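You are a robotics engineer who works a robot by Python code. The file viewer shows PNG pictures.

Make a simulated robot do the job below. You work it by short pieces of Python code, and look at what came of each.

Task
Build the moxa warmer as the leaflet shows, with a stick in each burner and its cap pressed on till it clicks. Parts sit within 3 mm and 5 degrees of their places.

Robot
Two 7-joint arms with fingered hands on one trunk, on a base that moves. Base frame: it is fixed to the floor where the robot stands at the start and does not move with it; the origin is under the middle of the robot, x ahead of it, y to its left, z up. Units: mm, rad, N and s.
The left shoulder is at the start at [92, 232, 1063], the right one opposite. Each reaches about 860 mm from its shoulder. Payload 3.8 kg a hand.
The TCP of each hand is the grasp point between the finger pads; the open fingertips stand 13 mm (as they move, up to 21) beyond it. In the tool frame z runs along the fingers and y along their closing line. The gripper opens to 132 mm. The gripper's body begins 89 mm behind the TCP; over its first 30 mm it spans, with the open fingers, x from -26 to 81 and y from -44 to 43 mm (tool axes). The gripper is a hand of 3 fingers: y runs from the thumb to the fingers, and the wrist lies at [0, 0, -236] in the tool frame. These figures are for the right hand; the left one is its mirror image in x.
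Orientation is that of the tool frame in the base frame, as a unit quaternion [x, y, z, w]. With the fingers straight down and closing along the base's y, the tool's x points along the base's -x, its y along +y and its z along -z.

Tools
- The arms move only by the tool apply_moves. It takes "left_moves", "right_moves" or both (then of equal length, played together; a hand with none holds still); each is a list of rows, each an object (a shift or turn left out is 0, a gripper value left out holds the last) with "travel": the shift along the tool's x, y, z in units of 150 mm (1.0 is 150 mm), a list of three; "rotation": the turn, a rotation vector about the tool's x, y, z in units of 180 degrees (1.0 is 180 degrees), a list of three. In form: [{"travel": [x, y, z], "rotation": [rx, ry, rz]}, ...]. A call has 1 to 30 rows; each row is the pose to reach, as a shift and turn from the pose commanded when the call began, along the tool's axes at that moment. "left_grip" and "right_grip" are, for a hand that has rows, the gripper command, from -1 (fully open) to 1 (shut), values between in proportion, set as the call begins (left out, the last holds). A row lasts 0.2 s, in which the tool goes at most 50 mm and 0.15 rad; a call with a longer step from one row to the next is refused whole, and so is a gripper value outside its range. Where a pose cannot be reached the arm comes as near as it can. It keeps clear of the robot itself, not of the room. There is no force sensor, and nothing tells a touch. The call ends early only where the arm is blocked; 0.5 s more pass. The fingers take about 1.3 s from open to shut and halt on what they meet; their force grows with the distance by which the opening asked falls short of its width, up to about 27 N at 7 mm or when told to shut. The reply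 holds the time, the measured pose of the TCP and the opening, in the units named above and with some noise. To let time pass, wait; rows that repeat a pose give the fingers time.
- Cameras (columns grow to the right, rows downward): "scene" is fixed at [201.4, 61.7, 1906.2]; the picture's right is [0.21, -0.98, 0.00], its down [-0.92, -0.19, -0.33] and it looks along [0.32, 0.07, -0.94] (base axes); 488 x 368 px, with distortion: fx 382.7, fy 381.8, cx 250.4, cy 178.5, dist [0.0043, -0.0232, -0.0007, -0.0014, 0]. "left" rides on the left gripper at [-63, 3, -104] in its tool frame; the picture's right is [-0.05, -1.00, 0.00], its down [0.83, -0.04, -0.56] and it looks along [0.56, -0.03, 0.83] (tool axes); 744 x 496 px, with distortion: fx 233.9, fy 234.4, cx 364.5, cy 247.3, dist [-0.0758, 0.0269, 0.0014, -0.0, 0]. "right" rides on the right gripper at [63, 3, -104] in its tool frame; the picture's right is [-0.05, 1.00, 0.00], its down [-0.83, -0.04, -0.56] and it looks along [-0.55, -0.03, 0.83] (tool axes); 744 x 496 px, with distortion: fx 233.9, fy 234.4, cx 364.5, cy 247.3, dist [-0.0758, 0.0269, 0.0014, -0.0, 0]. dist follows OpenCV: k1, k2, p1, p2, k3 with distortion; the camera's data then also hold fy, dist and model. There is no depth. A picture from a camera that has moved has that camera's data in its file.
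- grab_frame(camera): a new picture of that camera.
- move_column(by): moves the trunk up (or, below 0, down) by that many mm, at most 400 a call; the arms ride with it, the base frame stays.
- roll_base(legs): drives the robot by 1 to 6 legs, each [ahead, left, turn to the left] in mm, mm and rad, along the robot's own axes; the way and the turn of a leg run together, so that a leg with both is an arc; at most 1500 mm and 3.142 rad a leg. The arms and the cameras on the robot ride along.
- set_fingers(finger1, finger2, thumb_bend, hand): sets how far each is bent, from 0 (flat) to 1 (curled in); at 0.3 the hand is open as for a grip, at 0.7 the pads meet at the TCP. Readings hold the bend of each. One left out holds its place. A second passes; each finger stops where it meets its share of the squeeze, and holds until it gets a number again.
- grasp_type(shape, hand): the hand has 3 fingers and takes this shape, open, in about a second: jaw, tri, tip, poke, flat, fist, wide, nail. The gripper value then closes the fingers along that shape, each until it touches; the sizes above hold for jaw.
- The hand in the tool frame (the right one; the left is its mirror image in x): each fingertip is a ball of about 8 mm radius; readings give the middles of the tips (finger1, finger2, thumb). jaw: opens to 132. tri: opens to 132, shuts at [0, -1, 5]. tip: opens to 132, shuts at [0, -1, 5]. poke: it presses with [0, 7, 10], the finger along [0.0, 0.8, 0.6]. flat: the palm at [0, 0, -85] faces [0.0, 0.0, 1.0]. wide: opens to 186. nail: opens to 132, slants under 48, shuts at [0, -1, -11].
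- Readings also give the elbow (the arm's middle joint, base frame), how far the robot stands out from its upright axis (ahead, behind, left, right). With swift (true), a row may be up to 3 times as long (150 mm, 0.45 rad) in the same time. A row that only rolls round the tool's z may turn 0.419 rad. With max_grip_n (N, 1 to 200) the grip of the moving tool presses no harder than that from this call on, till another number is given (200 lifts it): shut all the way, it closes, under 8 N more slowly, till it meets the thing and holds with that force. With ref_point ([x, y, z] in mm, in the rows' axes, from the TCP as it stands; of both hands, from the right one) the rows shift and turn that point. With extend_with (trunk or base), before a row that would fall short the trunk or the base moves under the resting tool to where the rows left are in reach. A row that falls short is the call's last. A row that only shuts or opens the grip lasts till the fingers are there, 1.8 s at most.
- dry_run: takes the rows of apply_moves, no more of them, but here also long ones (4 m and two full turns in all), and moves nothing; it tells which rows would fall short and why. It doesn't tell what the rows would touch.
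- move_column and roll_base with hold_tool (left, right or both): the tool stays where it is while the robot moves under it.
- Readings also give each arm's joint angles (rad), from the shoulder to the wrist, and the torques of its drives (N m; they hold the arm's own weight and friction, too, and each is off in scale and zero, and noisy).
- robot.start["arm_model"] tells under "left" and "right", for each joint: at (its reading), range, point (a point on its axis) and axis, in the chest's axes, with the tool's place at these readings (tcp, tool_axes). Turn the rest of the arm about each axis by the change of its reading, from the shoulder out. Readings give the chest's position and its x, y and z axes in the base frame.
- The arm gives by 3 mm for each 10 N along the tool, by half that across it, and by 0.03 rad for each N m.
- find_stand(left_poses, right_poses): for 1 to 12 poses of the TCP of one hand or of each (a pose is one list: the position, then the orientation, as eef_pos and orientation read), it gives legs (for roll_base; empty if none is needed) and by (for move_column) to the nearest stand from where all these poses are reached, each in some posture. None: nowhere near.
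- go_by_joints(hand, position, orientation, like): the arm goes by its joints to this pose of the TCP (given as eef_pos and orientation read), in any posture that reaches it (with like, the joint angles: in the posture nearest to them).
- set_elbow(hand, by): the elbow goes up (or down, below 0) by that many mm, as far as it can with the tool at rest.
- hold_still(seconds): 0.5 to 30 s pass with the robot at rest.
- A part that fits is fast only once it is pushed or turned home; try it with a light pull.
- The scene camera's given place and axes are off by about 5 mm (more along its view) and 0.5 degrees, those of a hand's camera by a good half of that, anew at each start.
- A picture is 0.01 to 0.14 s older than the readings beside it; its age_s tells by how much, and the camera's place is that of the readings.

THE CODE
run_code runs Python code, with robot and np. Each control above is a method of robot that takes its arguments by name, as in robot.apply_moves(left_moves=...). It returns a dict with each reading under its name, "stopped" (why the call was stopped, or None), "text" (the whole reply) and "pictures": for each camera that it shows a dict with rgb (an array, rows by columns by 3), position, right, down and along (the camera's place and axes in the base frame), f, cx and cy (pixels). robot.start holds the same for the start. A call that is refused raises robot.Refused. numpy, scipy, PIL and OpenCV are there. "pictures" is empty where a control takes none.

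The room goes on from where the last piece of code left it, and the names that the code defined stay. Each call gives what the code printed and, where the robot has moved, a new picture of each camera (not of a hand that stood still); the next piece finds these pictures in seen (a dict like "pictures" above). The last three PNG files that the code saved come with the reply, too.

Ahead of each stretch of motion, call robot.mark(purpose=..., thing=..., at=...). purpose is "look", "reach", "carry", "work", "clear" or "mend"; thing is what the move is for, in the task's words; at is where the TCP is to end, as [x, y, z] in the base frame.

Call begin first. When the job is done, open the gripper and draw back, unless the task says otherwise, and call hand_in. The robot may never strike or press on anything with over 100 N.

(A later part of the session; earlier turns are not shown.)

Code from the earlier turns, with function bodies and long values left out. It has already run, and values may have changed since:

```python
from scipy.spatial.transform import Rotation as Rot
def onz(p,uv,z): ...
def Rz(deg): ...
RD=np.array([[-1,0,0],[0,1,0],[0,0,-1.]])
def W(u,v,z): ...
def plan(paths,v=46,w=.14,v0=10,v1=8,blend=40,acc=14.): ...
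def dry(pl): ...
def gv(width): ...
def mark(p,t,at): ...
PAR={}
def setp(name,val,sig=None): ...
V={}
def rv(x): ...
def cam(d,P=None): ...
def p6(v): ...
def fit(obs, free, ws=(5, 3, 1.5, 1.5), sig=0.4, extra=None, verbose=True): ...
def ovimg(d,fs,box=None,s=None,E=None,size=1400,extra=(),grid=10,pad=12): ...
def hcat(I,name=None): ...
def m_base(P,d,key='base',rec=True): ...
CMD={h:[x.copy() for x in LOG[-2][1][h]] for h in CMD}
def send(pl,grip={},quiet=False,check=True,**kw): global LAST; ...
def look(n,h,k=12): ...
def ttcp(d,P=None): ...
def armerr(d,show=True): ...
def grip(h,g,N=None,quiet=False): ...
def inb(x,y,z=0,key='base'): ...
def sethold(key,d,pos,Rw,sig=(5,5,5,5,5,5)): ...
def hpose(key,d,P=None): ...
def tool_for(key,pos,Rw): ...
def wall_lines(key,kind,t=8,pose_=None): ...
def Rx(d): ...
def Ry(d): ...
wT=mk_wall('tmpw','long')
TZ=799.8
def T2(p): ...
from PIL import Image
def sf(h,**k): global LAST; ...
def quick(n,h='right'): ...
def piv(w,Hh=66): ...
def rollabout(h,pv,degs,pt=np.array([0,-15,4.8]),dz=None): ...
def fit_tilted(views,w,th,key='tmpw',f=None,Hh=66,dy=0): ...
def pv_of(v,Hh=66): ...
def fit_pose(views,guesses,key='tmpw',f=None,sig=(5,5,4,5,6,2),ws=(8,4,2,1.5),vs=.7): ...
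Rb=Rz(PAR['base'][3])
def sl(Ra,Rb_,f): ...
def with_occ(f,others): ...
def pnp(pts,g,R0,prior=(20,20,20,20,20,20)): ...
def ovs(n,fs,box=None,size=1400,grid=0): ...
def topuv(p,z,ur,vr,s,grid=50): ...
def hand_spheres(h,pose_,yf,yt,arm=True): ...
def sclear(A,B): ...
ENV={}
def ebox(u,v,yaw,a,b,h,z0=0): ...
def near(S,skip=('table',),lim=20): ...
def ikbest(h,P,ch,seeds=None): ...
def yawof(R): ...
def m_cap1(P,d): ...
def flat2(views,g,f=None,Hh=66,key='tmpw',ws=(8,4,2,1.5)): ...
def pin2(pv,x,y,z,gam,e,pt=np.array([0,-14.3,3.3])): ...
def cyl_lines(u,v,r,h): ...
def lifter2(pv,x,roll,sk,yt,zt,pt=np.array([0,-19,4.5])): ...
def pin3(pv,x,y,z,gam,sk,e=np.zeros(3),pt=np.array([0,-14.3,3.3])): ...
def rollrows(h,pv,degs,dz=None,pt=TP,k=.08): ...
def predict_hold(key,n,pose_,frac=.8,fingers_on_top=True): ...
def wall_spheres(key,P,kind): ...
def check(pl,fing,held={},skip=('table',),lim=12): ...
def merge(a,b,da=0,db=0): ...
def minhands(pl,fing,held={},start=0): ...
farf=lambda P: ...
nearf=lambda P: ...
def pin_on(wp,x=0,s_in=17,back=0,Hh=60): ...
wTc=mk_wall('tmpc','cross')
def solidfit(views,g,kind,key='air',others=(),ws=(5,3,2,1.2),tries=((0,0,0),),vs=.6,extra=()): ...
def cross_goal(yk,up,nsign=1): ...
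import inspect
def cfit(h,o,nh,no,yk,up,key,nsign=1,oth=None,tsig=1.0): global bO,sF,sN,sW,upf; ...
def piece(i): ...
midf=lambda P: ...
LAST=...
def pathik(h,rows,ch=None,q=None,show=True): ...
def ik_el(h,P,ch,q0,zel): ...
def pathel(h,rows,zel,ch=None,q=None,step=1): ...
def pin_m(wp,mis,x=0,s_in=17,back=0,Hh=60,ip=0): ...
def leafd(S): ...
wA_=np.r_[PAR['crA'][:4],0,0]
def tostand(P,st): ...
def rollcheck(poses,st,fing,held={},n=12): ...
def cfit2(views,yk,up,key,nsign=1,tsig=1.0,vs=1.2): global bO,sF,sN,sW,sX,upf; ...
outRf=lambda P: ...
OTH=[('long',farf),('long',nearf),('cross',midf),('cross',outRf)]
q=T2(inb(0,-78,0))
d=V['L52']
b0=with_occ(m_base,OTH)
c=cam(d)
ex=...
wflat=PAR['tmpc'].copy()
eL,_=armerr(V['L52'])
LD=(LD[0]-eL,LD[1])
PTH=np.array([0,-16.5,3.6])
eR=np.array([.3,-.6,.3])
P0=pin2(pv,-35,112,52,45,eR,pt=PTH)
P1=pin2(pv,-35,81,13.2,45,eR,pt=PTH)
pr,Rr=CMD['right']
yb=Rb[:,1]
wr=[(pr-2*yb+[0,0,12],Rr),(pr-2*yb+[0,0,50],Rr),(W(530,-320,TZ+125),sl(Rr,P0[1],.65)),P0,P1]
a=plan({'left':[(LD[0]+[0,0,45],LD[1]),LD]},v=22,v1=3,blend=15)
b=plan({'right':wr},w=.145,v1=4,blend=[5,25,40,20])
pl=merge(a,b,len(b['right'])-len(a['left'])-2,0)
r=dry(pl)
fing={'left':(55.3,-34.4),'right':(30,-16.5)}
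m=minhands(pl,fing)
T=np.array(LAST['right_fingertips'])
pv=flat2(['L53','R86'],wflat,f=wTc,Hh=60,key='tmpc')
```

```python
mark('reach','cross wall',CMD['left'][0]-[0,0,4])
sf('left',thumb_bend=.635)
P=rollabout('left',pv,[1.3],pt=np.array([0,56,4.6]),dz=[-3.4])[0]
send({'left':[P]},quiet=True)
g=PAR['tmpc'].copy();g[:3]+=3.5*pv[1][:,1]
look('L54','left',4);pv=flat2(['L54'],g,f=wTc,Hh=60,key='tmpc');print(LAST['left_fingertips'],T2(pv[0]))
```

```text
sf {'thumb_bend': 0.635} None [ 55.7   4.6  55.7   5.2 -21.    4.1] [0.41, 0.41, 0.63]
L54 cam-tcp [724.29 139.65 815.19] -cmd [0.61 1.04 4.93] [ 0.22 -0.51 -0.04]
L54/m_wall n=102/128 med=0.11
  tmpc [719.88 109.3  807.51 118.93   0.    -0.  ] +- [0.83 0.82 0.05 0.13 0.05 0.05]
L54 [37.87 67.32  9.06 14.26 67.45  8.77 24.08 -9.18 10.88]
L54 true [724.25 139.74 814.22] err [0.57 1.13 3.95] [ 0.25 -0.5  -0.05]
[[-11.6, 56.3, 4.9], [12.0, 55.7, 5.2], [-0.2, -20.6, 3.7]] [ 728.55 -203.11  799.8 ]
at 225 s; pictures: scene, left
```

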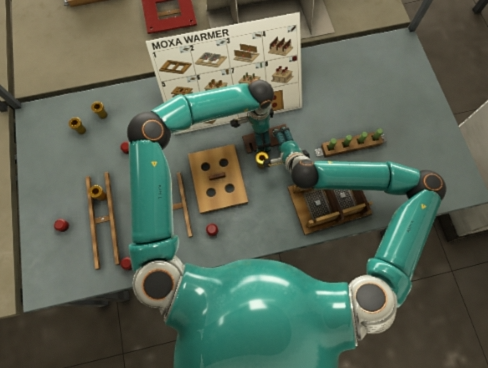

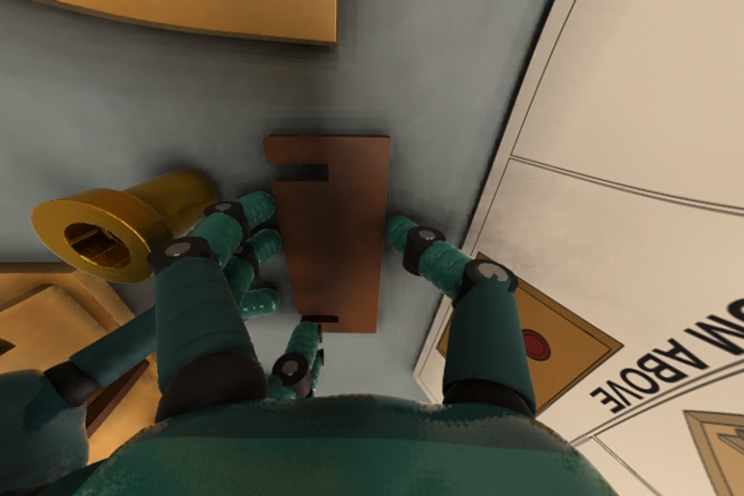

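```python
wflat=PAR['tmpc'].copy();pv=piv(wflat,60);TPA=np.array([0,-20.8,3.8])
rows=rollrows('left',pv,[2,5,10,14],dz=[0,.3,.5,.6],pt=TPA,k=.06);more=rollrows('left',pv,[19,22],pt=TPA,k=.06);r=dry({'left':rows+more});assert 'every row' in r['text']
for P in rows[-1:]+more:
    A=hand_spheres('left',(P[0]+[.6,1.1,3],P[1]),50,-22);print(leafd(A),near(A,skip=('table','crA')),sclear(A,hand_spheres('right',CMD['right'],32.5,-17)))
mark('work','cross wall',rows[-1][0])
sf('left',finger1=.495,finger2=.495)
send({'left':rows},check=False)
quick('L55','left');quick('R87','right')
fit_tilted(['L55','R87'],wflat,13,key='tmpc',f=wTc,Hh=60)
hcat([ovimg(V['L55'],[wTc],box=(230,100,540,400),grid=0,size=900),ovimg(V['R87'],[wTc],box=(260,60,520,340),grid=0,size=900)]).save('a.png')
```

```text
6 rows: every row is in reach
left fingertips at the last pose, as now bent (base frame): [[673.0, 126.0, 835.0], [685.0, 106.0, 834.0], [743.0, 148.0, 807.0]]
16.7 {'leaflet': 15.0, 'bur0': 19.3} (np.float64(12.6), 7, 5)
11.6 {'leaflet': 9.9} (np.float64(13.4), 6, 5)
8.7 {'leaflet': 7.0} (np.float64(14.0), 6, 5)
sf {'finger1': 0.495, 'finger2': 0.495} None [ 51.9   5.8  49.6   6.6 -22.4   4.4] [0.43, 0.44, 0.63]
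left pos [726.5 140.2 820.4] dp [0.73 0.44 4.63] drot [-0.01 -0.62  0.11] w 58.5 tips [[-11.8, 50.9, 6.7], [12.3, 50.2, 5.4], [0.3, -21.2, 3.7]] q [ 2.31  0.76 -1.76  1.17 -0.96  1.44  1.18] tau [14.4, 1.98, 4.24, -0.59, 0.41, 0.14, 0.0]
inliers 140 [724.18 112.5  814.66 119.35  15.79   0.05]
L55 tips in wall [ 38.24  36.03  -0.3   14.13  36.26   1.05  23.53 -35.41   5.63]
R87 tips in wall [-21.27  25.66  25.46 -44.54  26.65  24.4  -30.4   52.17 -17.3 ]
at 227 s; pictures: scene, left, a.png
```

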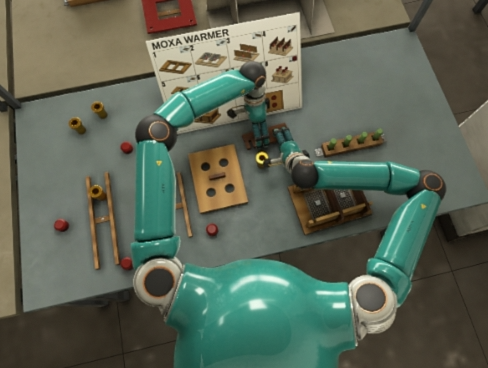

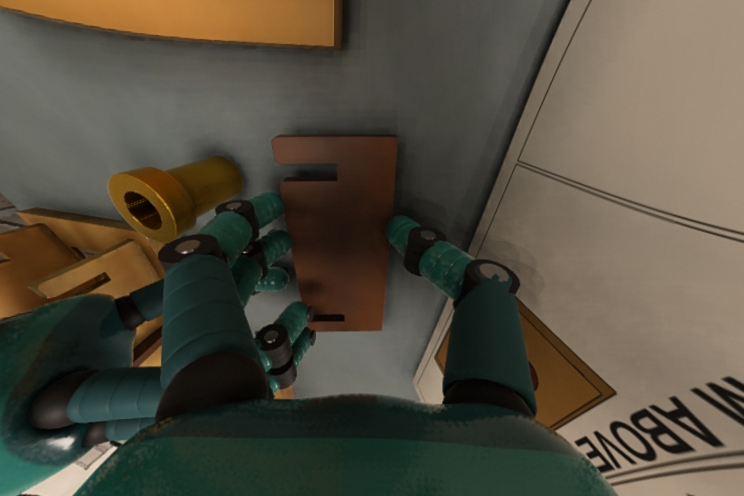

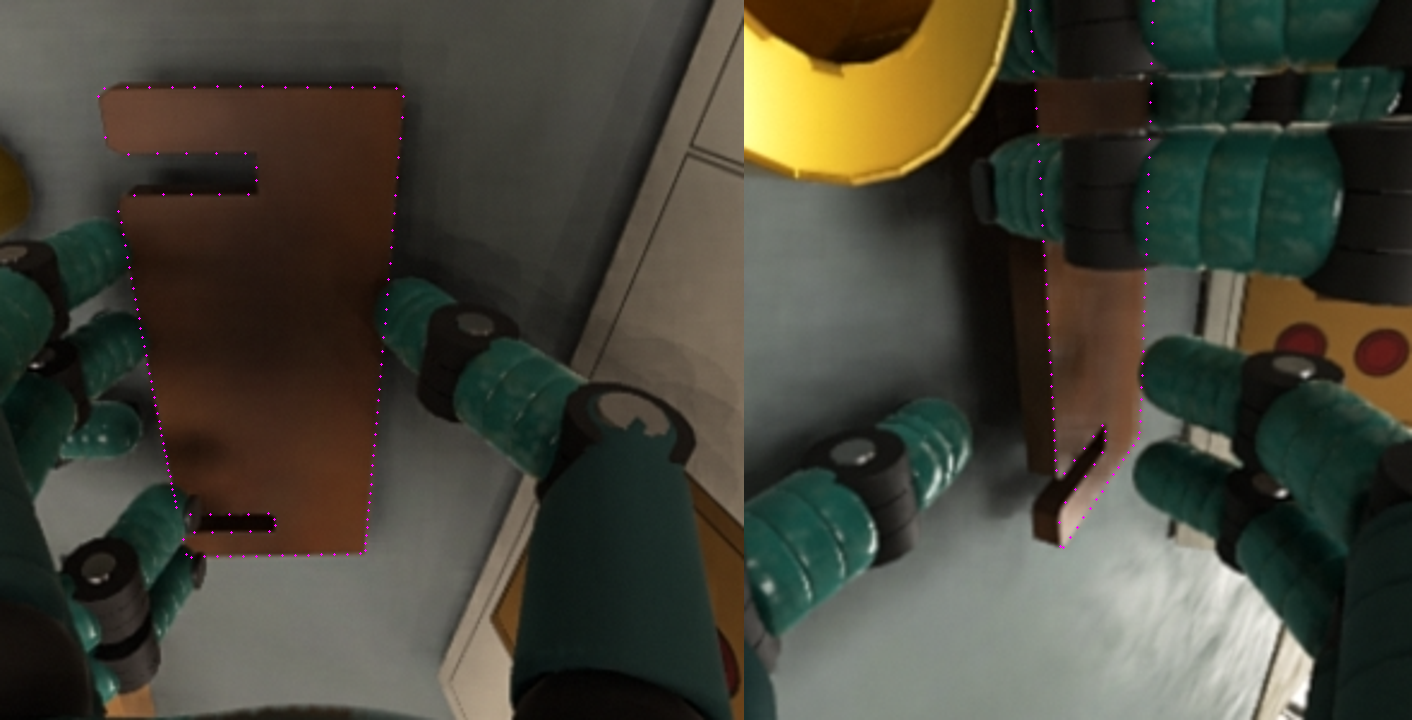

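```python
pv2=pv_of(PAR['tmpc'],60);pr,Rr=CMD['right'];tp,tR=ttcp(V['R87']);armerr(V['R87']);eL,_=armerr(V['L55'])
b0=((np.array(V['R87']['tips'])@tR.T+tp-pv2[0])@pv2[1]);print(b0);b0=b0[2].copy();b0[2]=13.3
rowsL=rollrows('left',pv,[4,7,9,9,9],dz=[.3,.5,.5,.5,.5],pt=TPA,k=.06)
rowsR=[(pr+pv2[1]@(np.array([x,y,z])-b0),Rr) for x,y,z in((-31,77,12),(-31.5,67,11.2),(-31.5,57,10.8),(-31.5,49,10.7),(-31.5,45,10.7))]
pl={'left':rowsL,'right':rowsR};fing={'left':(50.5,-21),'right':(32.5,-17)};check(pl,fing,skip=('table','crA'));m=minhands(pl,fing);print(m);assert min(m)>6
mark('reach','cross wall',rowsR[-1][0])
send(pl)
look('L56','left',4);look('R88','right',4)
fit_tilted(['L56','R88'],wflat,25,key='tmpc',f=wTc,Hh=60,dy=-4)
hcat([ovimg(V['L56'],[wT if 0 else wTc],box=(230,100,600,420),grid=0,size=900),ovimg(V['R88'],[wTc],box=(260,60,520,340),grid=0,size=900)]).save('a.png')
```

```text
R87 true [700.22  63.14 826.59] err [-1.14  1.04 -0.32] [0.02 0.08 0.15]
L55 true [725.95 141.73 818.95] err [0.18 1.97 3.18] [ 0.08 -0.67  0.13]
[[-21.23  44.45  46.36]
 [-44.5   45.69  45.63]
 [-30.4   81.6   12.44]]
0 [('left', {'leaflet': 11.1})]
1 [('left', {'leaflet': 8.4}), ('hands', 11.9)]
2 [('left', {'leaflet': 6.5}), ('hands', 11.4)]
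3 [('left', {'leaflet': 6.5}), ('hands', 10.7)]
4 [('left', {'leaflet': 6.5}), ('hands', 10.3)]
[12.4, 11.9, 11.4, 10.7, 10.3]
left pos [726.8 140.7 824.1] dp [-0.85 -0.1   4.92] drot [ 0.02 -0.25  0.28] w 56.7 tips [[-12.2, 50.4, 5.2], [12.3, 48.9, 4.9], [0.3, -21.2, 3.7]] q [ 2.25  0.69 -1.72  0.95 -0.85  1.6   1.05] tau [16.73, 3.28, 3.57, -0.83, 0.04, 0.05, 0.07]
right pos [733.   78.9 825.6] dp [-0.79 -0.18  1.29] drot [0.08 0.1  0.13] w 36.5 tips [[11.0, 32.9, 5.2], [-12.3, 32.1, 5.4], [0.5, -17.1, 3.2]] q [ 1.87  0.89 -1.23  2.05  0.75 -1.31  1.28] tau [13.58, 3.62, 6.11, 0.53, -0.72, 0.23, 0.13]
L56 cam-tcp [728.87 143.31 820.94] -cmd [1.22 2.5  1.76] [-0.   -0.24  0.29]
R88 cam-tcp [734.08  79.23 825.56] -cmd [0.29 0.15 1.24] [-0.05 -0.01  0.1 ]
inliers 109 [727.83 113.75 819.13 119.48  26.66   0.33]
L56 tips in wall [ 38.59  36.75   0.84  14.05  36.11   1.08  23.63 -34.13   6.94]
R88 tips in wall [-22.83  -2.69  29.62 -46.09  -1.86  28.27 -31.69  15.28 -17.42]
at 229 s; pictures: scene, right, left, a.png
```

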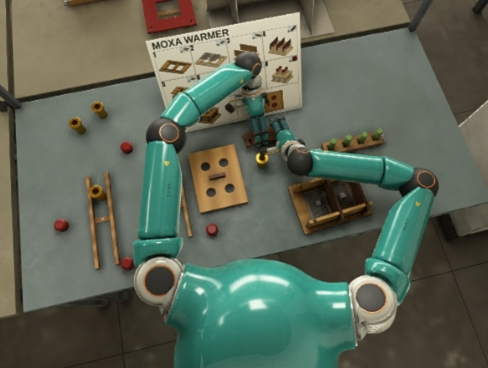

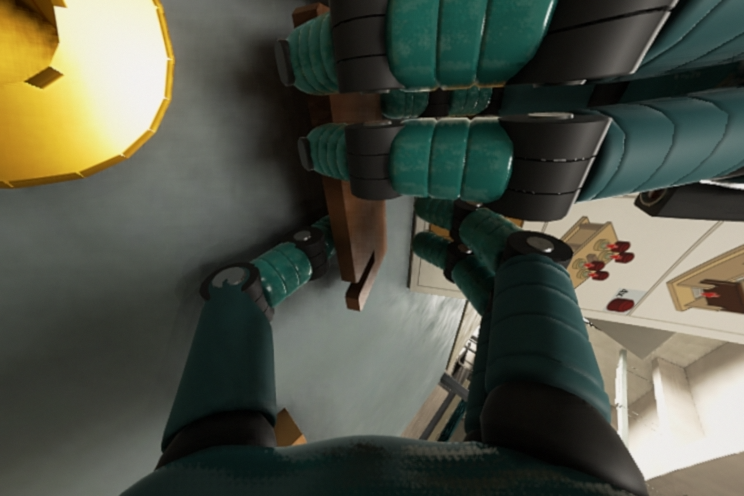

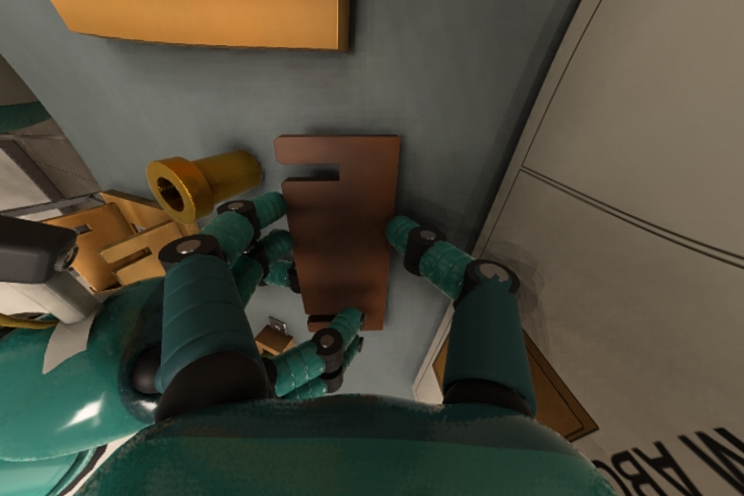

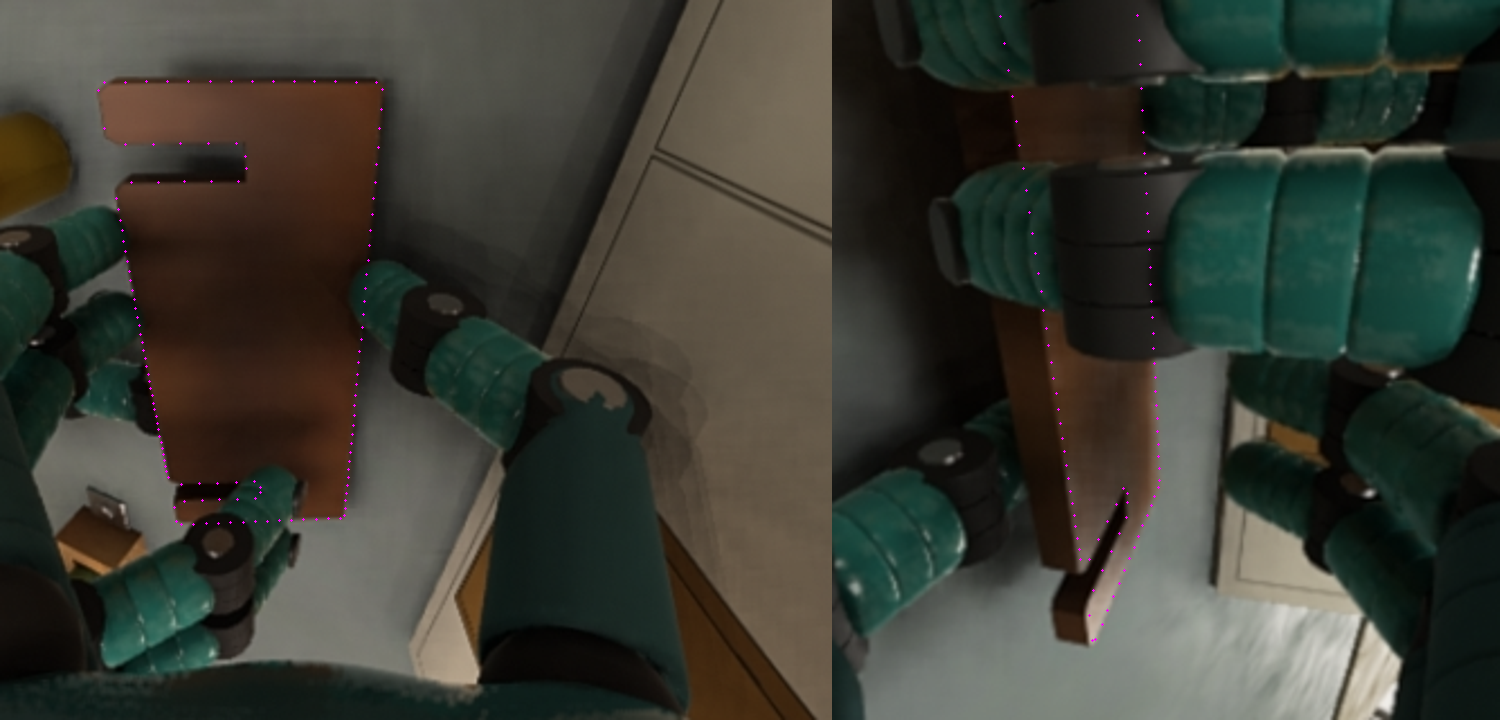

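```python
mark('reach','cross wall',CMD['right'][0])
sf('right',finger1=.79,finger2=.79)
T=np.array(LAST['right_fingertips'])
if T[:2,1].mean()-T[2,1]>27: LAST=robot.hold_still(seconds=.5);T=np.array(LAST['right_fingertips']);print(T)
assert 18<T[:2,1].mean()-T[2,1]<28
mark('clear','cross wall',CMD['left'][0])
sf('left',finger1=.39,finger2=.39)
print(LAST['right_fingertips'])
look('L57','left',4);look('R89','right',4)
g=PAR['tmpc'].copy();fit_pose(['L57','R89'],[g,g+[-2,-1,-1,0,-4,0],g+[-4,-2,-2,0,-7,0]],key='tmpc',f=wTc)
hcat([ovimg(V['L57'],[wTc],box=(230,100,600,420),grid=0,size=900),ovimg(V['R89'],[wTc],box=(260,60,520,340),grid=0,size=900)]).save('a.png')
```

```text
sf {'finger1': 0.79, 'finger2': 0.79} None [  8.1  -1.6   9.4  -0.9 -17.1   3.2] [0.72, 0.71, 0.65]
sf {'finger1': 0.39, 'finger2': 0.39} None [ 58.5   5.9  59.1   5.3 -19.6   3.3] [0.39, 0.39, 0.62]
[[12.8, -0.4, -4.2], [-12.2, -0.4, -4.4], [0.0, -20.1, 3.7]]
L57 cam-tcp [727.08 143.69 820.65] -cmd [-0.57  2.89  1.47] [-0.01 -0.22  0.32]
R89 cam-tcp [732.59  79.3  825.58] -cmd [-1.21  0.22  1.27] [ 0.01 -0.16  0.09]
inliers 94 [722.53 112.97 818.25 119.37  20.52  -0.09]
L57 tips in wall [ 38.61  40.99   5.82  14.04  42.37   6.55  23.63 -36.7    5.25]
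R89 tips in wall [-21.45  13.63   5.16 -46.43  14.69   4.99 -33.99  15.   -16.17]
at 231 s; pictures: scene, right, left, a.png
```

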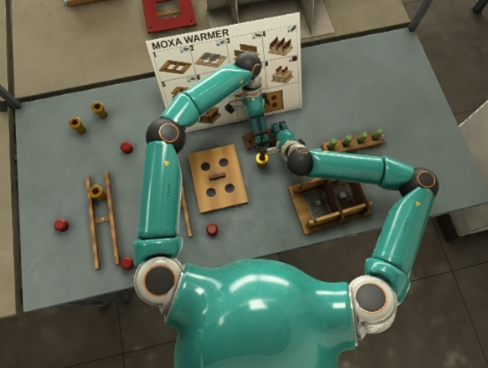

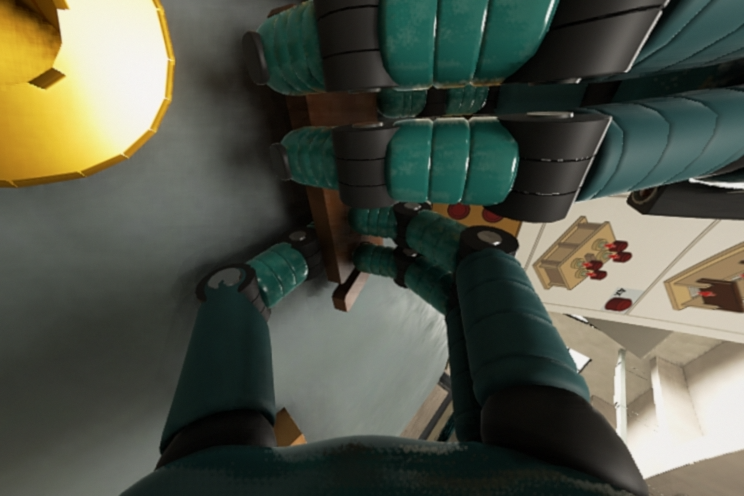

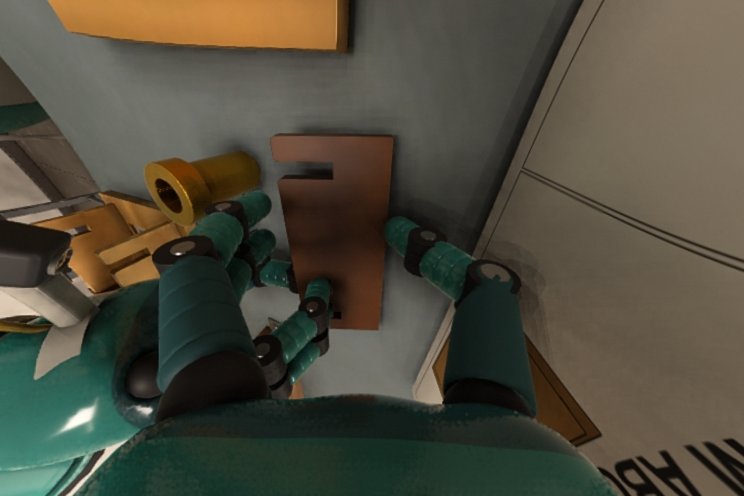

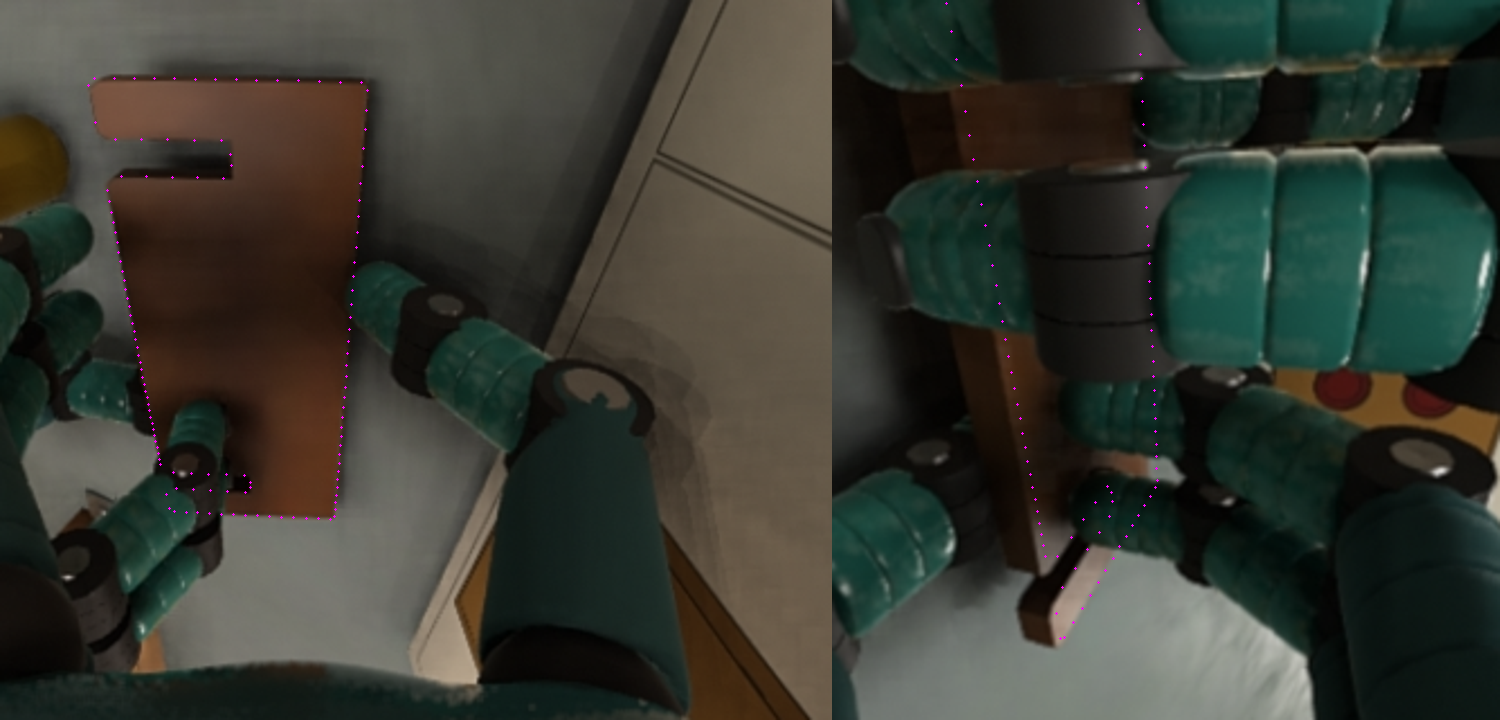

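```python
predict_hold('hR','R89',p6(PAR['tmpc']))
flipw=lambda P:(P[0]+P[1]@[0,0,-8],P[1]@np.diag([-1.,1,-1]))
z=205
HW=(W(625,-225,TZ+z),Rz(25+180-22)@Rx(5));HR=tool_for('hR',*HW);PH=pin_m(flipw(HW),-15,back=48)
print(T2(HR[0]),Rot.from_matrix(HR[1]@RD.T).as_euler('ZYX',degrees=True),T2(PH[0]),Rot.from_matrix(PH[1]@RD.T).as_euler('ZYX',degrees=True))
p,R=CMD['left'];pr,Rr=CMD['right']
Rm=Rz(25+35)@Rx(-25)@RD
wl=[(p+[0,0,45],R),(p+W(-8,45,110),sl(R,Rm,.4)),(W(680,-95,TZ+z-10),Rm),PH]
wr=[(pr+W(-1,0,12),Rr),(pr+W(-5,-8,75),sl(Rr,HR[1],.05)),(W(665,-255,TZ+z-45),sl(Rr,HR[1],.55)),HR]
a=plan({'left':wl},w=.145,blend=[20,35,35],v1=6);b=plan({'right':wr},w=.145,blend=[6,25,40]);print(len(a['left']),len(b['right']))
pl=merge(a,b,0,3);r=dry(pl)
fing={'left':(59,-20),'right':(0,-20)};held={'right':lambda P:wall_spheres('hR',P,'cross')}
check(pl,fing,held,skip=('crA','table'));m=minhands(pl,fing,held);print(m);pathik('left',pl['left']);pathik('right',pl['right'])
```

```text
settle deg 2.2924364852977197
[ 653.06 -247.13 1009.49] [ 0.99  0.08 62.45] [ 649.37 -164.69  996.31] [  3.  -0. -80.]
22 12
22 rows: every row is in reach
left fingertips at the last pose, as now bent (base frame): [[670.0, 130.0, 938.0], [646.0, 130.0, 937.0], [659.0, 119.0, 1016.0]]
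right fingertips at the last pose, as now bent (base frame): [[684.0, 48.0, 1012.0], [708.0, 49.0, 1012.0], [696.0, 46.0, 990.0]]
0 [('hands', 9.7)]
[9.7, 15.6, 15.8, 15.7, 30.0, 27.4, 38.9, 47.0, 53.0, 64.4, 71.8, 71.9, 69.1, 64.1, 57.9, 50.6, 43.7, 37.4, 31.4, 26.4, 23.3, 21.8]
left elbow z [1087. 1107. 1126. 1140. 1149. 1153. 1152. 1151. 1148. 1144. 1139. 1127. 1116. 1105. 1095. 1085. 1072. 1054. 1032. 1009.  993.  985.] end [601. 313. 985.] minmargin 0.37 [ 1.5   1.32 -0.72  1.83 -0.46  0.84 -1.15]
right elbow z [ 992.  993.  995. 1006. 1024. 1043. 1045. 1048. 1050. 1051. 1048. 1038. 1021. 1006.  993.  986.  980.  974.  970.  965.  962.  959.] end [ 347. -560.  959.] minmargin 0.39 [ 1.6   1.02 -0.46  1.75  1.95 -1.18 -0.48]
at 231 s; pictures: scene
```

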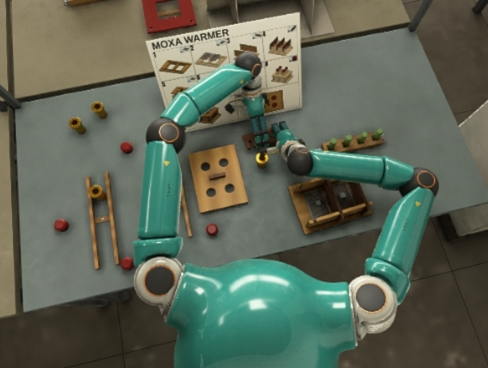

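```python
pl=merge(a,plan({'right':wr},v=30,w=.1,blend=[6,25,40]),0,3);r=dry(pl);assert 'every row' in r['text']
m=minhands(pl,fing,held);print(m);check(pl,fing,held,skip=('crA','table'));assert min(m[1:])>12
mark('carry','cross wall',HR[0])
send(pl);ENV.pop('crA',None)
print(T2(np.array(LAST['left_elbow'])),T2(np.array(LAST['right_elbow'])))
look('L58','left',6);look('R90','right',6)
g=hpose('hR',V['R90'])
hcat([ovimg(V['L58'],[],box=(240,30,500,400),grid=20,extra=wall_lines('hR','cross',pose_=g),size=1100),ovimg(V['R90'],[],box=(240,30,500,400),grid=20,extra=wall_lines('hR','cross',pose_=g),size=1100)]).save('a.png')
```

```text
22 rows: every row is in reach
left fingertips at the last pose, as now bent (base frame): [[670.0, 130.0, 938.0], [646.0, 130.0, 937.0], [659.0, 119.0, 1016.0]]
right fingertips at the last pose, as now bent (base frame): [[684.0, 48.0, 1012.0], [708.0, 49.0, 1012.0], [696.0, 46.0, 990.0]]
[9.7, 15.6, 15.8, 15.8, 30.0, 31.9, 38.8, 48.7, 55.9, 61.8, 64.8, 65.6, 64.8, 62.4, 57.5, 51.0, 44.0, 37.4, 31.4, 26.4, 23.3, 21.8]
0 [('hands', 9.7)]
left pos [657.4 124.1 997.2] dp [-0.73 -1.08  0.89] drot [-0.25 -0.13  0.24] w 65.8 tips [[-11.9, 58.6, 5.5], [12.3, 59.2, 6.0], [-0.8, -21.0, 3.4]] q [ 1.71  1.42 -1.03  1.85 -0.21  0.78 -1.36] tau [13.28, 6.54, 7.1, -0.17, 0.67, -0.34, 0.05]
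right pos [ 696.5   51.7 1009.4] dp [ 0.19 -0.32 -0.09] drot [ 0.07  0.15 -0.05] w 8.8 tips [[11.5, -1.0, -4.9], [-12.4, 0.0, -4.6], [-0.1, -18.6, 3.4]] q [ 1.77  1.19 -0.76  1.76  2.18 -0.98 -0.6 ] tau [12.92, 5.93, 6.34, -0.29, 0.54, 0.79, 0.1]
[ 598.9   317.99 1030.4 ] [ 328.49 -578.75 1014.4 ]
L58 cam-tcp [658.57 126.23 997.38] -cmd [0.45 1.05 1.06] [-0.15 -0.13  0.32]
R90 cam-tcp [ 696.04   52.64 1010.05] -cmd [-0.27  0.62  0.56] [ 0.07  0.12 -0.  ]
at 236 s; pictures: scene, right, left, a.png
```

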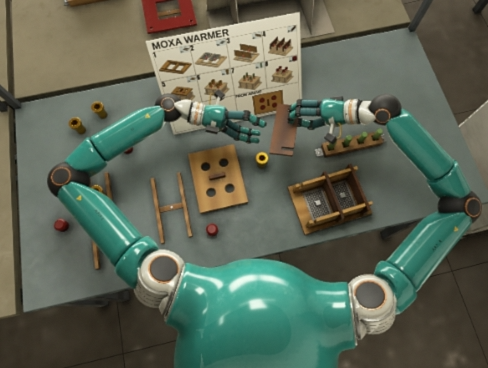

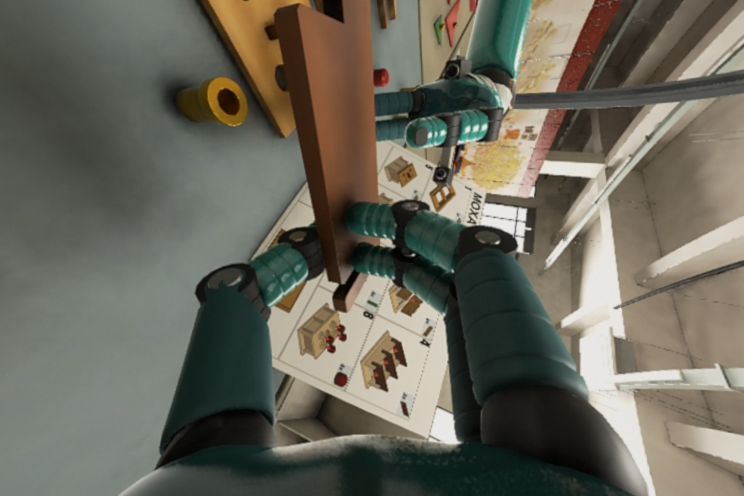

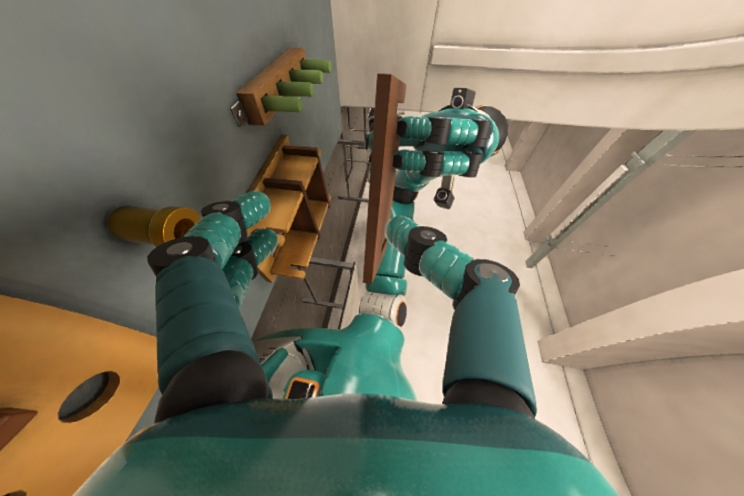

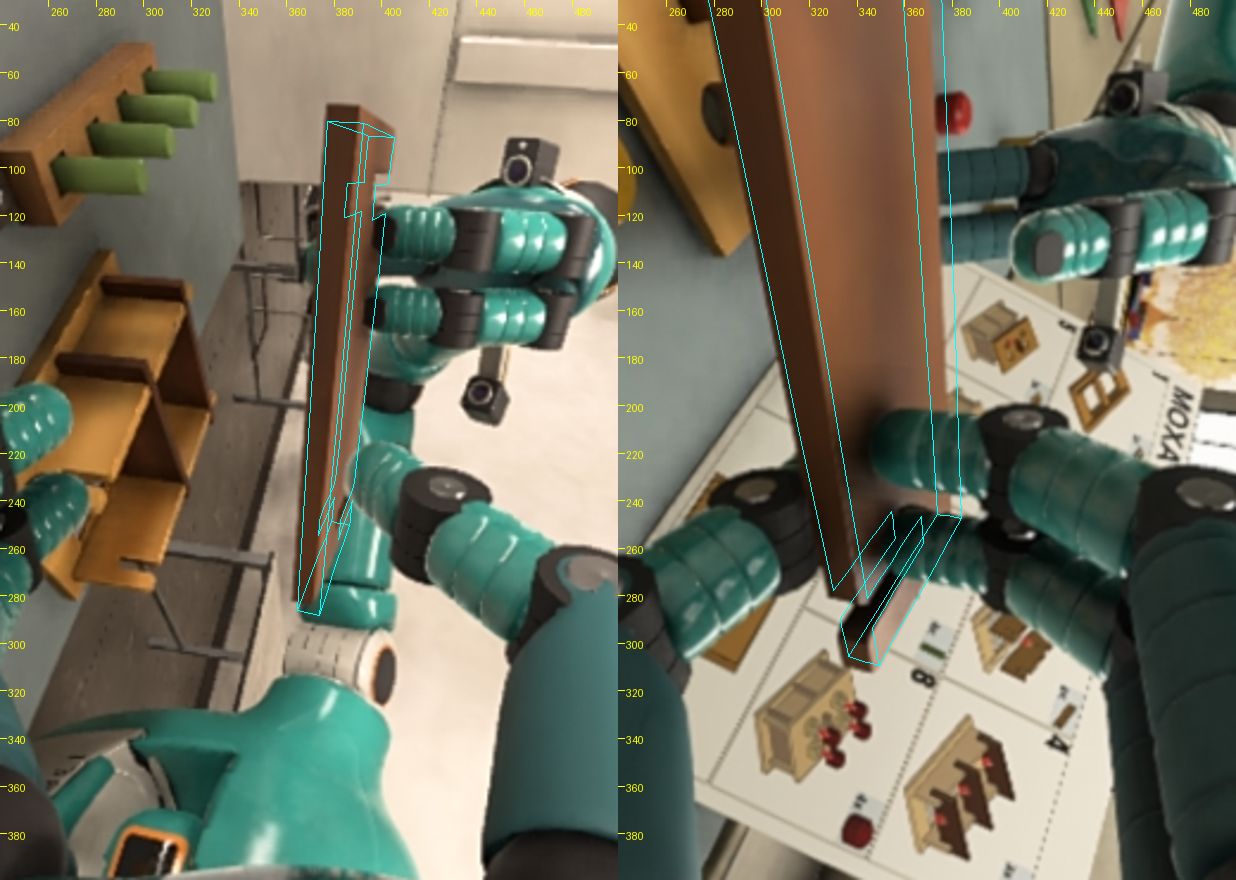

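```python
x=pnp([('L58',(-72.15,-30,-8),(378,73.5)),('L58',(-72.15,-30,0),(391,74.5)),('L58',(72.15,-30,-8),(363.5,281.5)),('L58',(72.15,-30,0),(372.5,283)),('R90',(-70.5,30,-8),(336,308.5)),('R90',(-70.5,30,0),(346,311)),('R90',(-48.8,30,-8),(329,280)),('R90',(-48.8,30,0),(341,283))],np.r_[g[0],0,0,0],g[1])
po,S=solidfit(['L58','R90'],(x[:3],g[1]@rv(x[3:])),'cross',ws=(4,2,1.5,1.2))
print(Rot.from_matrix(po[1]).as_euler('ZYX',degrees=True))
hcat([ovs('L58',[S],box=(290,40,490,340),size=900),ovs('R90',[S],box=(250,0,450,340),size=900)]).save('a.png')
eL,_=armerr(V['L58'])
P=pin_m(flipw(po),-13,s_in=16.5);print(Rot.from_matrix(P[1]@RD.T).as_euler('ZYX',degrees=True));dry({'left':plan({'left':[P]},v=18)['left']})
print(sclear(hand_spheres('left',P,25,-25),hand_spheres('right',CMD['right'],0,-19)),sclear(hand_spheres('left',P,11,-11),hand_spheres('right',CMD['right'],0,-19)))
```

```text
pnp [ 664.84   59.8  1003.89   -1.05    0.5     1.02] res [-1.14  0.1   1.17 -0.12 -0.17  0.01  0.03  0.42 -1.02 -1.04  1.42  0.25 -1.08  0.2   0.57  0.73]
inliers 154 shift [ 0.51 -0.09  0.21] rot [ 2.59 -0.4  -2.25]
L58 tips in wall [ -8.14 -78.9  -57.19  16.04 -77.94 -57.98   2.64 -58.25  19.76]
R90 tips in wall [-19.84  14.11   6.1  -43.75  13.78   6.77 -31.33  12.82 -13.38]
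[-178.23    0.11    6.46]
L58 true [658.64 126.75 997.06] err [0.51 1.57 0.74] [-0.13 -0.12  0.31]
[  1.77  -0.11 -83.46]
3 rows: every row is in reach
left fingertips at the last pose, as now bent (base frame): [[676.0, 80.0, 940.0], [652.0, 78.0, 940.0], [664.0, 71.0, 1020.0]]
(np.float64(8.4), 26, 2) (np.float64(9.0), 26, 0)
at 236 s; pictures: scene, a.png
```

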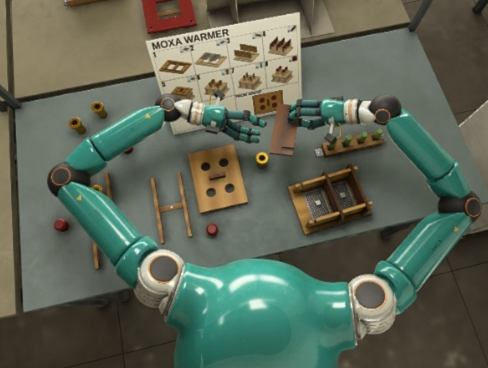

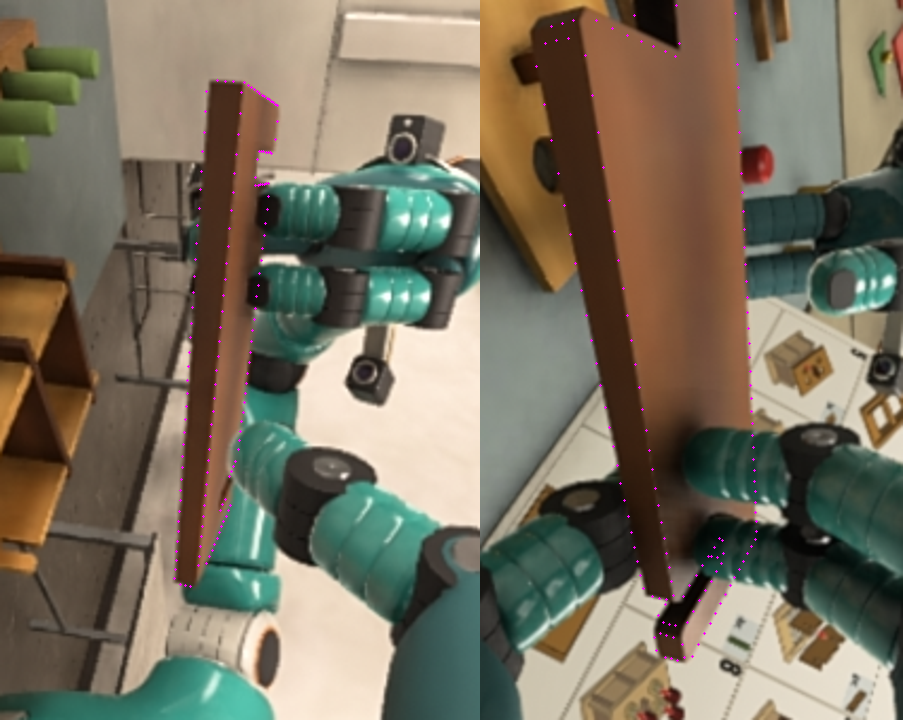

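```python
x=pnp([('L58',(-72.15,-30,-8),(378,73.5)),('L58',(-72.15,-30,0),(391,74.5)),('L58',(72.15,-30,-8),(363.5,281.5)),('L58',(72.15,-30,0),(372.5,283)),('R90',(-70.5,30,-8),(336,308.5)),('R90',(-70.5,30,0),(346,311)),('R90',(-48.8,30,-8),(329,280)),('R90',(-48.8,30,0),(341,283)),('R90',(48.8,30,-8),(274,14)),('R90',(48.8,30,0),(296,9))],np.r_[g[0],0,0,0],g[1])
po,S=solidfit(['L58','R90'],(x[:3],g[1]@rv(x[3:])),'cross',ws=(2,1.5,1.2,1.2),tries=((0,0,0),(1,0,0),(0,0,-1),(1.5,0,-1)))
print(Rot.from_matrix(po[1]).as_euler('ZYX',degrees=True));eL,_=armerr(V['L58'])
P=pin_m(flipw(po),-13,x=-1.5,s_in=16);P=(P[0]-eL,P[1])
pl=plan({'left':[P]},v=13,v1=4);r=dry(pl);assert 'every row' in r['text']
c=sclear(hand_spheres('left',P,25,-25),hand_spheres('right',CMD['right'],0,-19));print(c);assert c[0]>6
mark('reach','cross wall',P[0])
send(pl,grip={'left':gv(34)},max_grip_n=12,quiet=True)
print(LAST['left_fingertips'])
grip('left',1,N=12)
T=np.array(LAST['left_fingertips']);assert 18<T[:2,1].mean()-T[2,1]<26
mark('clear','cross wall',CMD['right'][0])
sf('right',finger1=.55,finger2=.55,thumb_bend=.53)
look('R91','right',6);look('L59','left',6)
po2,S=solidfit(['L59','R91'],flipw(po),'cross',ws=(6,3,1.5,1.2),tries=((0,0,0),(4,0,0),(8,0,0),(12,0,0)))
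sethold('hL',V['L59'],*po2)
hcat([ovs('L59',[S],box=(270,20,470,360),size=900),ovs('R91',[S],box=(250,0,450,340),size=900)]).save('a.png')
```

```text
pnp [ 663.28   59.28 1004.73    1.62    0.18   -1.23] res [-0.8   2.03  0.92  1.65 -0.55  1.55 -0.42  2.23 -2.    0.67  1.16  1.65 -1.38 -0.02  1.08  0.18 -0.87  1.4   1.25  0.34]
inliers 152 shift [-0.6  -0.08 -0.38] rot [ 0.05 -0.05 -0.03]
L58 tips in wall [ -8.11 -79.45 -56.99  16.07 -78.49 -57.77   2.63 -58.65  19.92]
R90 tips in wall [-20.69  13.49   5.72 -44.6   13.15   6.38 -32.17  12.15 -13.76]
[-178.25    0.14    6.6 ]
L58 true [658.21 126.66 997.28] err [0.09 1.49 0.97] [-0.16 -0.12  0.28]
5 rows: every row is in reach
left fingertips at the last pose, as now bent (base frame): [[674.0, 78.0, 939.0], [650.0, 76.0, 939.0], [662.0, 70.0, 1019.0]]
(np.float64(9.0), 26, 2)
[[-12.5, 27.9, 5.2], [11.7, 29.1, 4.8], [-0.6, -25.7, 4.2]]
left pos [661.7  77.5 999. ] dp [-0.06  1.58  0.68] drot [ 0.08 -0.05  0.27] w 4.9 tips [[-11.7, 11.3, 4.7], [11.6, 11.2, 6.4], [-0.2, -11.6, 4.5]] q [ 1.72  1.29 -1.05  1.84 -0.21  0.68 -1.38] tau [13.85, 4.63, 7.1, 0.68, 0.64, -0.22, 0.05]
sf {'finger1': 0.55, 'finger2': 0.55, 'thumb_bend': 0.53} None [ 23.8   5.1  24.4   5.  -38.    4.1] [0.6, 0.6, 0.53]
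R91 cam-tcp [ 696.03   52.55 1010.25] -cmd [-0.28  0.53  0.76] [ 0.09  0.14 -0.01]
L59 cam-tcp [662.07  77.21 998.63] -cmd [0.31 1.29 0.32] [ 0.12 -0.15  0.26]
inliers 161 shift [-0.53 -1.18  1.76] rot [4.55 1.04 2.69]
L59 tips in wall [ 10.38 -14.75   5.33 -13.55 -14.47   5.68  -1.07 -12.35 -14.32]
R91 tips in wall [ 21.32  -7.11 -34.62  46.01  -8.09 -34.56  32.67  19.91  21.09]
at 240 s; pictures: scene, right, left, a.png
```

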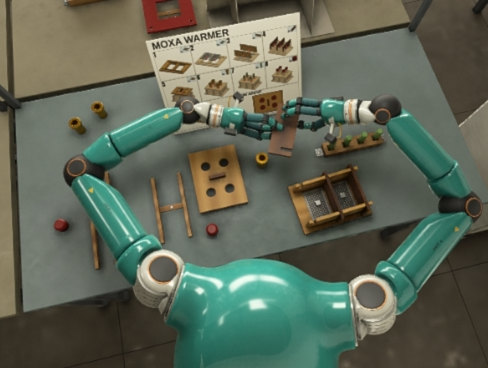

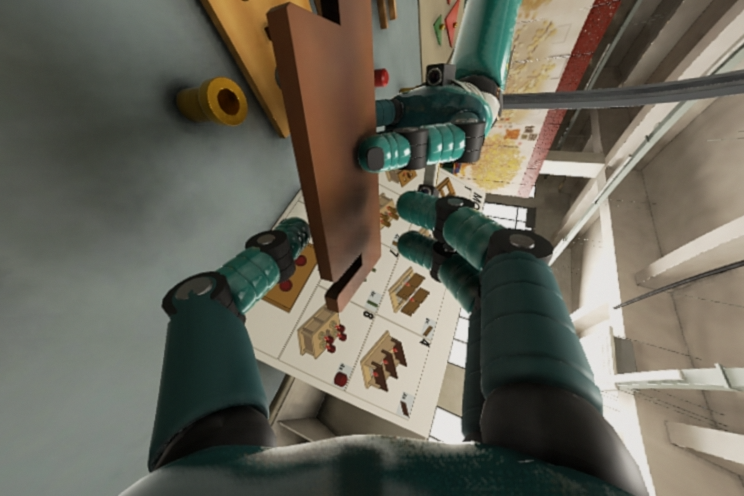

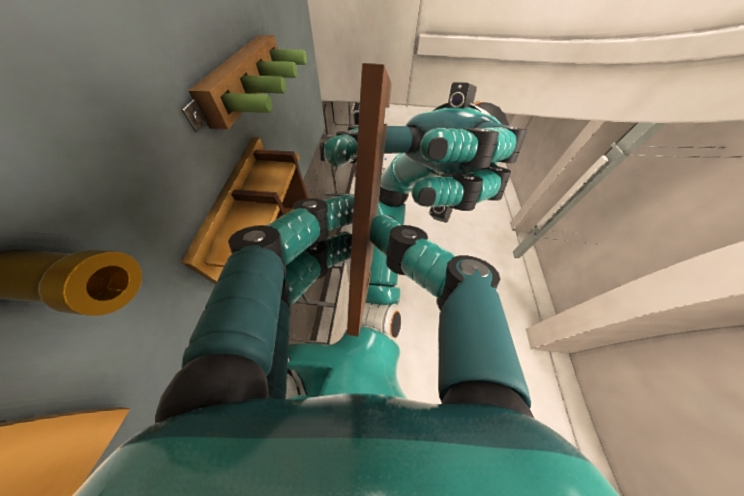

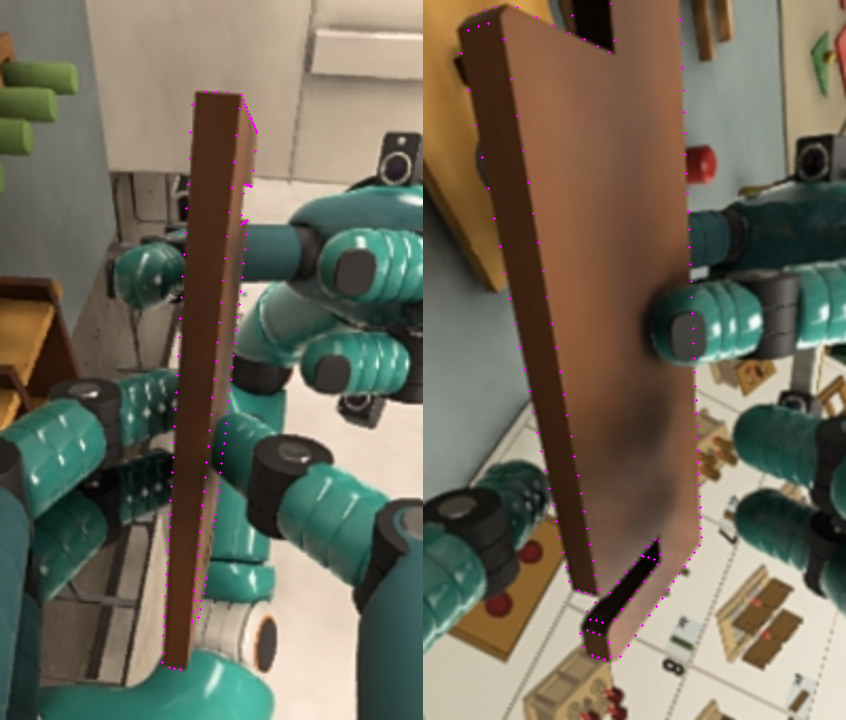

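```python
H=tool_for('hL',*cross_goal(78,80));p,R=CMD['left'];pr,Rr=CMD['right']
RO=(W(585,-420,TZ+160),Rz(25+75)@Ry(-42)@RD);print(RO[1][:,2]@Rz(25),T2(RO[0]+RO[1]@[63,3,-104]))
wr=[(pr+Rr@[0,0,-40],Rr),RO];wl=[(p+R@[0,0,-12],R),(W(490,-235,TZ+180),sl(R,H[1],.7)),H]
a=plan({'left':wl},w=.14,blend=[8,40],v1=5);b=plan({'right':wr},w=.145,blend=20);pl=merge(a,b,1,0);r=dry(pl)
fing={'left':(11,-11.5),'right':(33,-38)};held={'left':lambda P:wall_spheres('hL',P,'cross')}
check(pl,fing,held);m=minhands(pl,fing,held);print(m);pathik('left',pl['left']);pathik('right',pl['right'])
assert 'every row' in r['text'] and min(m[1:])>10
mark('carry','cross wall',H[0])
send(pl)
look('L60','left',8);look('R92','right',8)
g=hpose('hL',V['L60'])
hcat([ovimg(V['L60'],[m_base],box=(150,0,600,400),grid=20,extra=wall_lines('hL','cross',pose_=g),size=1000),ovimg(V['R92'],[m_base],box=(350,0,700,350),grid=20,extra=wall_lines('hL','cross',pose_=g),size=900)]).save('a.png')
```

```text
[ 0.17  0.65 -0.74] [ 551.97 -531.66  994.93]
16 rows: every row is in reach
left fingertips at the last pose, as now bent (base frame): [[526.0, -30.0, 937.0], [504.0, -41.0, 936.0], [525.0, -53.0, 935.0]]
right fingertips at the last pose, as now bent (base frame): [[685.0, -143.0, 948.0], [681.0, -126.0, 964.0], [745.0, -124.0, 957.0]]
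0 [('hands', 6.1)]
[6.1, 27.5, 33.3, 38.2, 46.5, 52.9, 59.7, 68.4, 79.4, 93.0, 103.3, 106.5, 108.1, 108.7, 109.1, 108.5]
left elbow z [1014. 1019. 1041. 1071. 1103. 1129. 1147. 1156. 1160. 1161. 1161. 1162. 1167. 1174. 1177. 1179.] end [ 561.  -20. 1179.] minmargin 0.35 [ 2.61  0.43 -1.41  1.59 -1.05  1.66  0.58]
right elbow z [1005.  994.  981.  971.  966.  965.  969.  975.  983.  991.  999. 1004. 1006. 1004. 1002. 1002.] end [ 278. -600. 1002.] minmargin 0.37 [ 1.57  1.3  -0.47  1.54  2.11 -1.64 -2.49]
left pos [520.2 -44.7 941. ] dp [ 0.22 -0.53  0.92] drot [-0.2  -0.18  0.08] w 3.9 tips [[-11.9, 9.2, 5.4], [12.0, 10.1, 4.6], [0.0, -10.3, 4.3]] q [ 2.69  0.45 -1.5   1.6  -0.98  1.59  0.54] tau [14.4, 5.62, 5.4, -2.09, -0.03, 0.04, 0.01]
right pos [ 708.4 -133.1  960.3] dp [0.71 0.32 0.5 ] drot [ 0.07  0.21 -0.1 ] w 56.3 tips [[12.3, 32.9, 5.9], [-12.1, 32.2, 5.0], [0.0, -38.0, 4.1]] q [ 1.57  1.29 -0.45  1.54  2.1  -1.65 -2.47] tau [11.66, 8.78, 5.38, 0.47, 0.58, 0.38, 0.1]
L60 cam-tcp [521.35 -44.45 939.61] -cmd [ 1.37 -0.29 -0.47] [-0.19 -0.22  0.21]
R92 cam-tcp [ 707.92 -133.74  960.24] -cmd [ 0.23 -0.33  0.44] [ 0.07  0.18 -0.21]
at 244 s; pictures: scene, right, left, a.png
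```

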